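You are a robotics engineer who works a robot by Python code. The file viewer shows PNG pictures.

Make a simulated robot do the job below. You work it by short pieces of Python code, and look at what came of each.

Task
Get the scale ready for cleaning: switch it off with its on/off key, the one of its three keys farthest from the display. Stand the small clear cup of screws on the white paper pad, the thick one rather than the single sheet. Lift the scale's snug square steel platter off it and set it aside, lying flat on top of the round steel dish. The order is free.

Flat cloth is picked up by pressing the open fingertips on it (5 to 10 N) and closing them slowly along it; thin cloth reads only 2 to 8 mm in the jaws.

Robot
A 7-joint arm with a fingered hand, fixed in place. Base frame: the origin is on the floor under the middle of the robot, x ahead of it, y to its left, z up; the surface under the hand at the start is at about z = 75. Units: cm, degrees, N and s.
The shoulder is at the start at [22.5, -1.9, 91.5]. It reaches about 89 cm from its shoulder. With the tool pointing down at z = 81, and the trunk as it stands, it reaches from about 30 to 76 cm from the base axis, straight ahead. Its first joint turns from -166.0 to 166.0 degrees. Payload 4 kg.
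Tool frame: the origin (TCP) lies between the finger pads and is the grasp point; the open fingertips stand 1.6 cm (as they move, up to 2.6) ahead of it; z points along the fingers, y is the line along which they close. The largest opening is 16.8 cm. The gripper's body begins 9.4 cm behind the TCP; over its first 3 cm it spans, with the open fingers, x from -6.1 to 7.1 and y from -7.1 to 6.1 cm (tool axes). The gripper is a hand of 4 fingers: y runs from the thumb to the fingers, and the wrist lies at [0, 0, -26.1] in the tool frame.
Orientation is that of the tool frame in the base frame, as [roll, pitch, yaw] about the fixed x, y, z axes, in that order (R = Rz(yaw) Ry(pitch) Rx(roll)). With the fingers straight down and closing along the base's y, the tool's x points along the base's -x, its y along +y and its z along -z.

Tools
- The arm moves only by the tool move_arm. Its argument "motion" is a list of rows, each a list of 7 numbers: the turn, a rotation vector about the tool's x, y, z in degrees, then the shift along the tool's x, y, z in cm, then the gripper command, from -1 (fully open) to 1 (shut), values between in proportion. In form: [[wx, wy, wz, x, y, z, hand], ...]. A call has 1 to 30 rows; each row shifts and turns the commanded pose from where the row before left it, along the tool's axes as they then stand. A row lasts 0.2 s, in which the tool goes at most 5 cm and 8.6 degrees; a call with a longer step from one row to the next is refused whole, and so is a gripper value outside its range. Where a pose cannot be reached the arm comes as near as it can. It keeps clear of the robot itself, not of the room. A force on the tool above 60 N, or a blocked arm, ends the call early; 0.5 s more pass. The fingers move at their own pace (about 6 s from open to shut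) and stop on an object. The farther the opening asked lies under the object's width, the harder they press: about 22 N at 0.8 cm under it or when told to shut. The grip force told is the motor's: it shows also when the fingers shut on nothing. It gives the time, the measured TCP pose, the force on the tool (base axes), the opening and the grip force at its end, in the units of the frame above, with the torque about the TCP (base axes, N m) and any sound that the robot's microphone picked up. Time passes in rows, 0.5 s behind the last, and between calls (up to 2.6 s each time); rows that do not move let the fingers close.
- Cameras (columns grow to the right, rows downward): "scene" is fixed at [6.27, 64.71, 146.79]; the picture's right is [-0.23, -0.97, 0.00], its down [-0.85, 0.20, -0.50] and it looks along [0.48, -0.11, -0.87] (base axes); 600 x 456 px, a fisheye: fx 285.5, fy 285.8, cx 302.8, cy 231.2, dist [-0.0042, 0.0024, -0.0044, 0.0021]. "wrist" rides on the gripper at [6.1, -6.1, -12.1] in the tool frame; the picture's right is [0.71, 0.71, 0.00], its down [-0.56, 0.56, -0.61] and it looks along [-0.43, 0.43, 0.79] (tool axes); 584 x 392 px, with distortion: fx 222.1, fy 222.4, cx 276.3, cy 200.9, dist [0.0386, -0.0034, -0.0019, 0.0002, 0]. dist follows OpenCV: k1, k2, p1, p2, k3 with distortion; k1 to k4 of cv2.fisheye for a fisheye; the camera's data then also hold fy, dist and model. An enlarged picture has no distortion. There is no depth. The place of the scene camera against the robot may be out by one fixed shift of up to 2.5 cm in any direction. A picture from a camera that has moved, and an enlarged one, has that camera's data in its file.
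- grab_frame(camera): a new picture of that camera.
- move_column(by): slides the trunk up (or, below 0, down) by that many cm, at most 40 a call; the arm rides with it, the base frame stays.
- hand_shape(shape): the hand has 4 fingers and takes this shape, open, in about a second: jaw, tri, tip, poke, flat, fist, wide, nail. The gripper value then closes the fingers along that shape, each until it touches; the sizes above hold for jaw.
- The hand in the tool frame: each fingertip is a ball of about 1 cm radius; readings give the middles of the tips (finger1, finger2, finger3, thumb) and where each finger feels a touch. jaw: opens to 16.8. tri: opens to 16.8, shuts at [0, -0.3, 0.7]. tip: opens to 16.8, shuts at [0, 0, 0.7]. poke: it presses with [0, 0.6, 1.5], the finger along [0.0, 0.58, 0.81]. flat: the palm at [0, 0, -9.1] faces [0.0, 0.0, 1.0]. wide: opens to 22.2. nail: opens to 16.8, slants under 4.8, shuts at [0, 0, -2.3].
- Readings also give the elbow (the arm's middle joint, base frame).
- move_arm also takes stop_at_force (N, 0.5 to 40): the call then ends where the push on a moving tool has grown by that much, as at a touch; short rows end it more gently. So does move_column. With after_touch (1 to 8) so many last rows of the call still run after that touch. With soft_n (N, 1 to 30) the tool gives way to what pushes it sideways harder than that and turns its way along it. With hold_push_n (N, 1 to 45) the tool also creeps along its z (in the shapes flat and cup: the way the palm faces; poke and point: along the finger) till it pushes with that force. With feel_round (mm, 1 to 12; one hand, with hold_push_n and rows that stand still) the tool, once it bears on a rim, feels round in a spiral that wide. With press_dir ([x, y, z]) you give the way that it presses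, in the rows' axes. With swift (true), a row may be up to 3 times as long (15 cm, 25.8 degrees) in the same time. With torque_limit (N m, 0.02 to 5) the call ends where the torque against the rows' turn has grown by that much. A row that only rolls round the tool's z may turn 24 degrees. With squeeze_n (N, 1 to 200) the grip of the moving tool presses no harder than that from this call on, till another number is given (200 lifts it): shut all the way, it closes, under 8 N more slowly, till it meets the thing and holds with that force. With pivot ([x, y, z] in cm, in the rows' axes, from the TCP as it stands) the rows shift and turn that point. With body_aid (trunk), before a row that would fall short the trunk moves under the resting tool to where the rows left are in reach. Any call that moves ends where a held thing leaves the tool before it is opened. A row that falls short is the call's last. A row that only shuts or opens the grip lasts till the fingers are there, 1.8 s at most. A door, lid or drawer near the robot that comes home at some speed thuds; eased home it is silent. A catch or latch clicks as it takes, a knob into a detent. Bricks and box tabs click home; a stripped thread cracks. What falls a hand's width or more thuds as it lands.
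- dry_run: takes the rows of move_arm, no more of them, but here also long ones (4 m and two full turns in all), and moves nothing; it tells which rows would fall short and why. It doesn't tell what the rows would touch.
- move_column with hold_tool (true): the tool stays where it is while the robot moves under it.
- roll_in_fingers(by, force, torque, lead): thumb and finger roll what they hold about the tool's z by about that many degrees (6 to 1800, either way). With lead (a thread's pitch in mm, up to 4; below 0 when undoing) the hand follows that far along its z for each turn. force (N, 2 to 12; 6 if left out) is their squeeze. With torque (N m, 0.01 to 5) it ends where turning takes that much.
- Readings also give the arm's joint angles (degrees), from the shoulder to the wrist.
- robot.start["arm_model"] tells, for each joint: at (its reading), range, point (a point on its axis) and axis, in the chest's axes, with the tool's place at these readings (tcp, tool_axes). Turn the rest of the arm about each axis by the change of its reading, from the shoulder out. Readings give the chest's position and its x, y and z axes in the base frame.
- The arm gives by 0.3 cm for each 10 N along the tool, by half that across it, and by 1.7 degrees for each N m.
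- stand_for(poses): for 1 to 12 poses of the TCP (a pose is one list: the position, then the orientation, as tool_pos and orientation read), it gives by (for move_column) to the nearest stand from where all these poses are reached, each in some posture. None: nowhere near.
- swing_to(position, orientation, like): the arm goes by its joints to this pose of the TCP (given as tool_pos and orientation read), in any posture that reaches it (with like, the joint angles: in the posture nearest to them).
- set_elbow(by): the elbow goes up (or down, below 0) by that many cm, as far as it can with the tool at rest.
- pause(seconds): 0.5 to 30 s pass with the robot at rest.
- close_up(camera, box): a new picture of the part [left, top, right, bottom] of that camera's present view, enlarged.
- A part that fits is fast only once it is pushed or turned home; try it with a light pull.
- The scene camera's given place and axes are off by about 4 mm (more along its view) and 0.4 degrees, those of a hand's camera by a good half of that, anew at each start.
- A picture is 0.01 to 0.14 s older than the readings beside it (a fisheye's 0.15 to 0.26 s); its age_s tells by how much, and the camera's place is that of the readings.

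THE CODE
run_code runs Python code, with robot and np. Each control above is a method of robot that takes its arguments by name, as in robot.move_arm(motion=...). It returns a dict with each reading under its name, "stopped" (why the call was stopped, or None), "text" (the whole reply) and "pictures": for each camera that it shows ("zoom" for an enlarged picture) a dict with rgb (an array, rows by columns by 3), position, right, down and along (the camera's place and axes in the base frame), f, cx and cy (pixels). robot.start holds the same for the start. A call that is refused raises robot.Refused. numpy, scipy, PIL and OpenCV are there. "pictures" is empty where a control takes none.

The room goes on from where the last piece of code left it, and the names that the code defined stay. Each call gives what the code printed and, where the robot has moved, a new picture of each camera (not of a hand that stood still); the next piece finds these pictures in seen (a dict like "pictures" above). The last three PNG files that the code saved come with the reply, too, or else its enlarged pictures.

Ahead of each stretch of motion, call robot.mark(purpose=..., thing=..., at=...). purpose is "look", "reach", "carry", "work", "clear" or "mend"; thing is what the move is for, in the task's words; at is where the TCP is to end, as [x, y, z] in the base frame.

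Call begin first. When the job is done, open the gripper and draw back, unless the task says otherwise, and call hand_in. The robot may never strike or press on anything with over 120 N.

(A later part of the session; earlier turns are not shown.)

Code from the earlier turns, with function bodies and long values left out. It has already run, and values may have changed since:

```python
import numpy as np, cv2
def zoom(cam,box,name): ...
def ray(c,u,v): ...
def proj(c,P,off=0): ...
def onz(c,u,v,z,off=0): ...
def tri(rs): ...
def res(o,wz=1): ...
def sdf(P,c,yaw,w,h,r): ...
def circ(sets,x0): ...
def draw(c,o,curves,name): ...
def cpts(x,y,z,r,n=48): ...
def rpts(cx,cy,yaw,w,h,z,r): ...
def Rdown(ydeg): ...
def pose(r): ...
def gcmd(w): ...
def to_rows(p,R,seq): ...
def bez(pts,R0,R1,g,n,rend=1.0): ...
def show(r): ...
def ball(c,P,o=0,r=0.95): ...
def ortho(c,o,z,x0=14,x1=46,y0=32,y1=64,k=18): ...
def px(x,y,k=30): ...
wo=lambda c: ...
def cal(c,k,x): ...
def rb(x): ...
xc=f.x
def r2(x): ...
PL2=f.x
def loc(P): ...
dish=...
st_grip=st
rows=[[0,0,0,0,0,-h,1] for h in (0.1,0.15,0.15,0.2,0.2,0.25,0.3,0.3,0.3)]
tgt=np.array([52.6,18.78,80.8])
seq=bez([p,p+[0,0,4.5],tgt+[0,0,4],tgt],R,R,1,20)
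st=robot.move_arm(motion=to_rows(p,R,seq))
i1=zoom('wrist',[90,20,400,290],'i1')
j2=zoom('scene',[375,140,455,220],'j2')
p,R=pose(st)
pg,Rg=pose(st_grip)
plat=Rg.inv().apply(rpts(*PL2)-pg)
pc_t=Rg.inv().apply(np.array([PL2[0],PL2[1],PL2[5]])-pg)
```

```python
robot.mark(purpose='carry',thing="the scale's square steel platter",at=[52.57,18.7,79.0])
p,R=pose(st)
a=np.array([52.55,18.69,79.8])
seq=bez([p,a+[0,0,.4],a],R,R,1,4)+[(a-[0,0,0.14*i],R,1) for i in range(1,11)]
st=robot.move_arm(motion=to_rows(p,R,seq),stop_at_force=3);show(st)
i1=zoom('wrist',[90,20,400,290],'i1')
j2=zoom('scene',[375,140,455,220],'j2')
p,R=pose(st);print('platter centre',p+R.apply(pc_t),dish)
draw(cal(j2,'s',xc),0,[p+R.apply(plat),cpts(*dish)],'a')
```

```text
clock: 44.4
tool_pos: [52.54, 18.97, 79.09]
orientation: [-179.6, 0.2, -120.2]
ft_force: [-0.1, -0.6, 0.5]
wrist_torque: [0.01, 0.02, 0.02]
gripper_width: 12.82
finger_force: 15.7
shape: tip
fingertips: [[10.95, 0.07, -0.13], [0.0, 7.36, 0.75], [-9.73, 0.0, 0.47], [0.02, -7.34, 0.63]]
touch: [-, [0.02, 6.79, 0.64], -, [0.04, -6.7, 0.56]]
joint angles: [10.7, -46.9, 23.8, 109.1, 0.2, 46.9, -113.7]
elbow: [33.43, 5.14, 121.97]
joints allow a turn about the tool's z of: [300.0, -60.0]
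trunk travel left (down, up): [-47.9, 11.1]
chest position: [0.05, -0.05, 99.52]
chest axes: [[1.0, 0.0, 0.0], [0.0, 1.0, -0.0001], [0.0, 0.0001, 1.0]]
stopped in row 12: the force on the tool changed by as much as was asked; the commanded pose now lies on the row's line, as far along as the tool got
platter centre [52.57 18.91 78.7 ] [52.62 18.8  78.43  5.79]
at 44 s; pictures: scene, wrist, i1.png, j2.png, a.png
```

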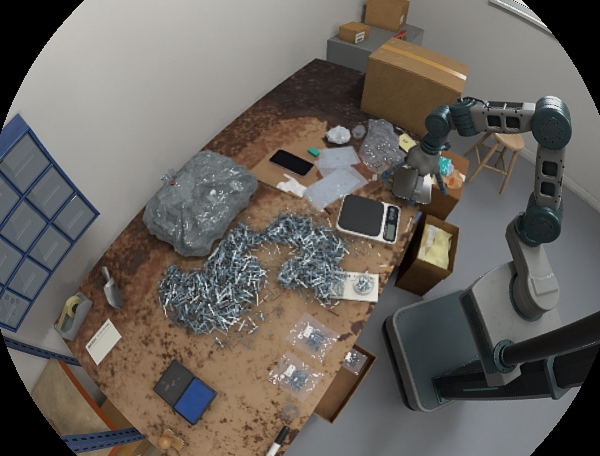

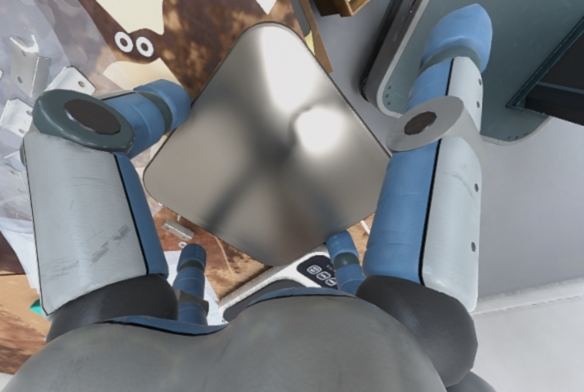

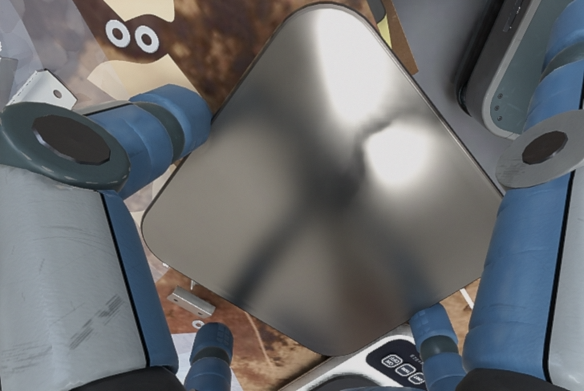

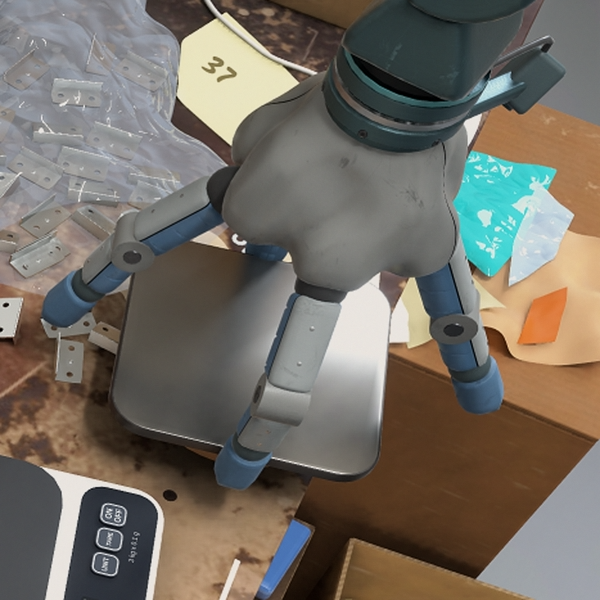

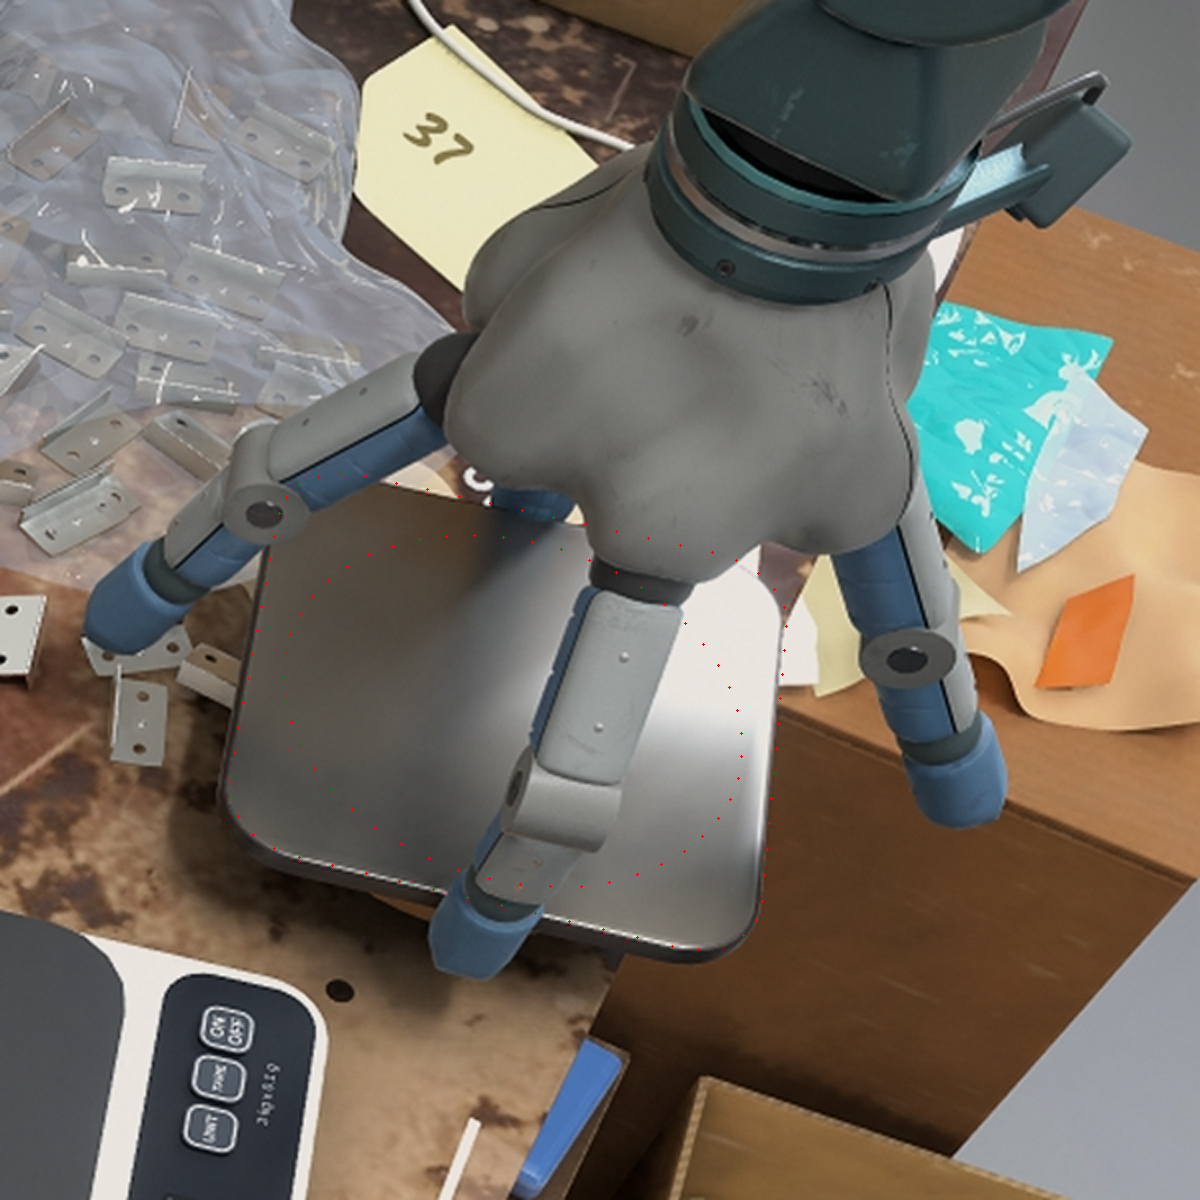

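```python
p,R=pose(st)
tgt=np.array([48.5,16.5,95.0])
robot.mark(purpose='clear',thing="the scale's square steel platter",at=list(map(float,tgt)))
st=robot.move_arm(motion=[[0,0,0,0,0,0,gcmd(15.4)]]);print(st['gripper_width'],st['fingertips'],st.get('touch'),st.get('heard'))
if st['gripper_width']>14.5:
    p,R=pose(st)
    seq=[(p+[0,0,h],R,-1) for h in (0.6,1.6)]
    a=seq[-1][0]
    seq+=bez([a,a+[0,0,8],tgt],R,R,-1,8)
    st=robot.move_arm(motion=to_rows(p,R,seq),squeeze_n=200);show(st)
m1=zoom('scene',[320,160,440,250],'m1')
m2=zoom('scene',[300,240,420,330],'m2')
m3=zoom('wrist',[130,40,380,280],'m3')
```

```text
15.25 [[12.32, 0.02, -1.1], [0.02, 8.67, 0.56], [-12.34, 0.07, -1.17], [0.01, -8.72, 0.6]] None None
clock: 48.2
tool_pos: [48.57, 16.35, 94.98]
orientation: [-179.6, 0.3, -120.2]
ft_force: [-0.2, 0.1, -0.1]
wrist_torque: [0.0, -0.01, 0.0]
gripper_width: 16.68
finger_force: 0.0
shape: tip
fingertips: [[12.34, 0.04, -1.19], [-0.02, 9.42, 0.53], [-12.37, -0.03, -1.18], [0.1, -9.46, 0.57]]
joint angles: [11.1, -48.1, 1.0, 105.2, 0.8, 73.4, -113.4]
elbow: [25.62, -0.74, 125.74]
joints allow a turn about the tool's z of: [310.0, -60.0]
trunk travel left (down, up): [-47.9, 11.1]
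chest position: [0.05, -0.06, 99.52]
chest axes: [[1.0, 0.0, 0.0], [0.0, 1.0, 0.0], [0.0, 0.0, 1.0]]
at 48 s; pictures: scene, wrist, m1.png, m2.png, m3.png
```

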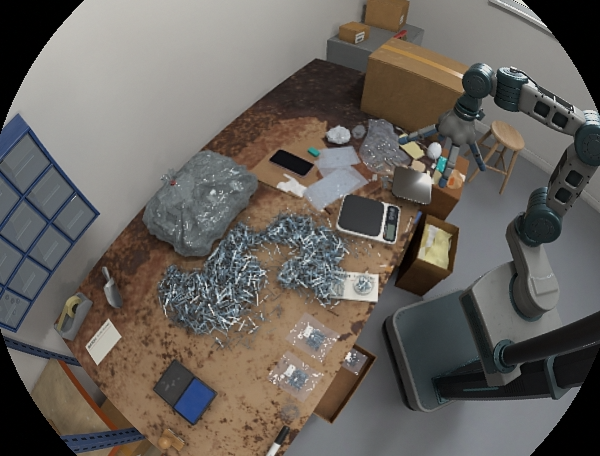

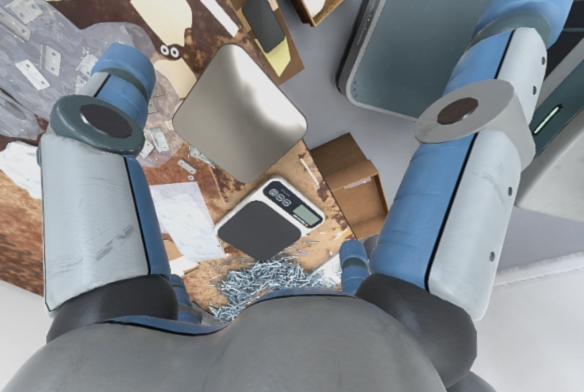

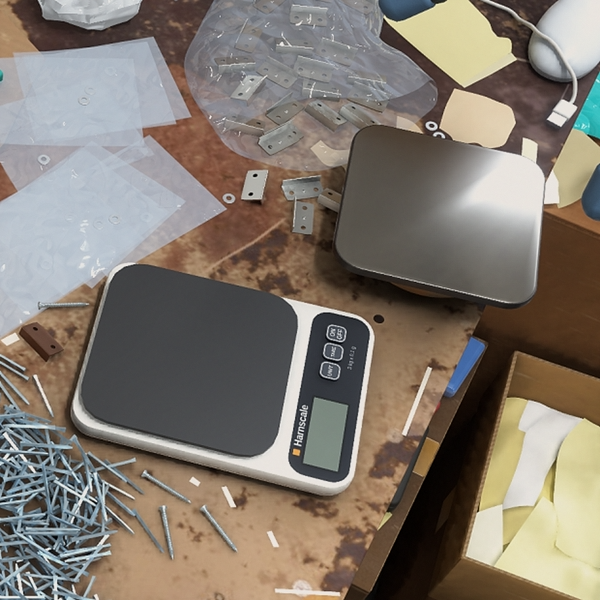

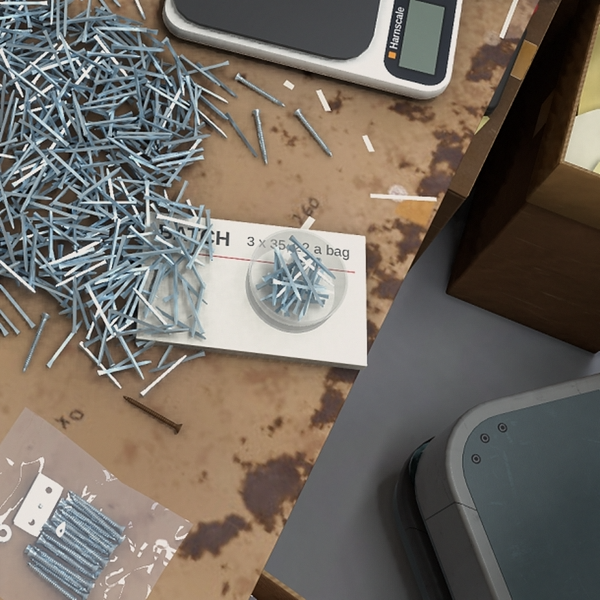

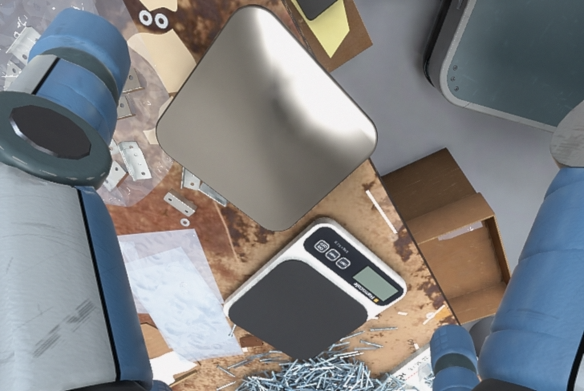

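```python
P=rpts(52.58,18.98,np.radians(-30.4),13.3,13.2,78.62,2.0)
draw(cal(m1,'s',xc),0,[P,cpts(*dish)],'a');draw(cal(m3,None,xc),0,[P,cpts(*dish)],'b')
```

```text
at 48 s; pictures: a.png, b.png
```

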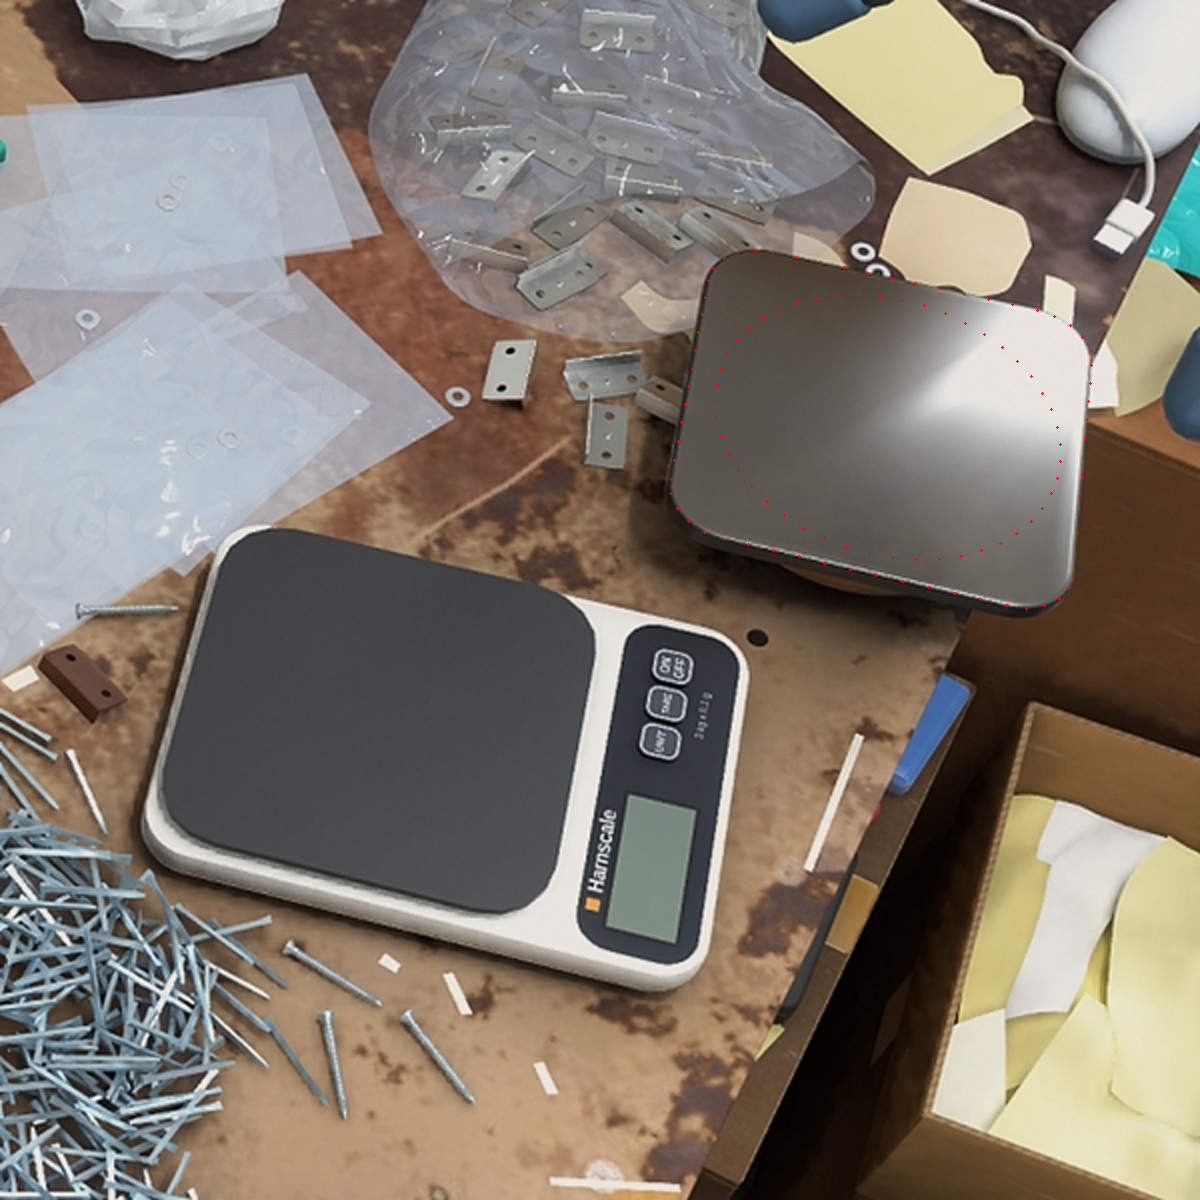

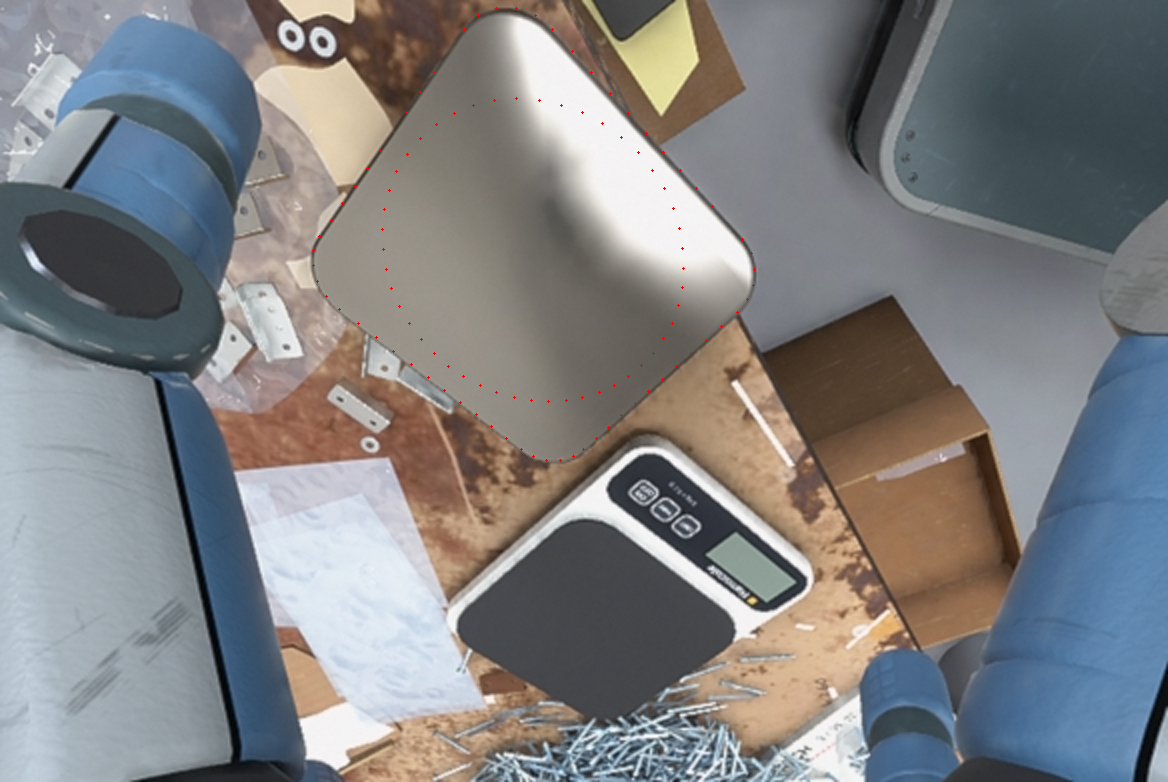

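Request:
hand_in()

```text
Handed in.
```

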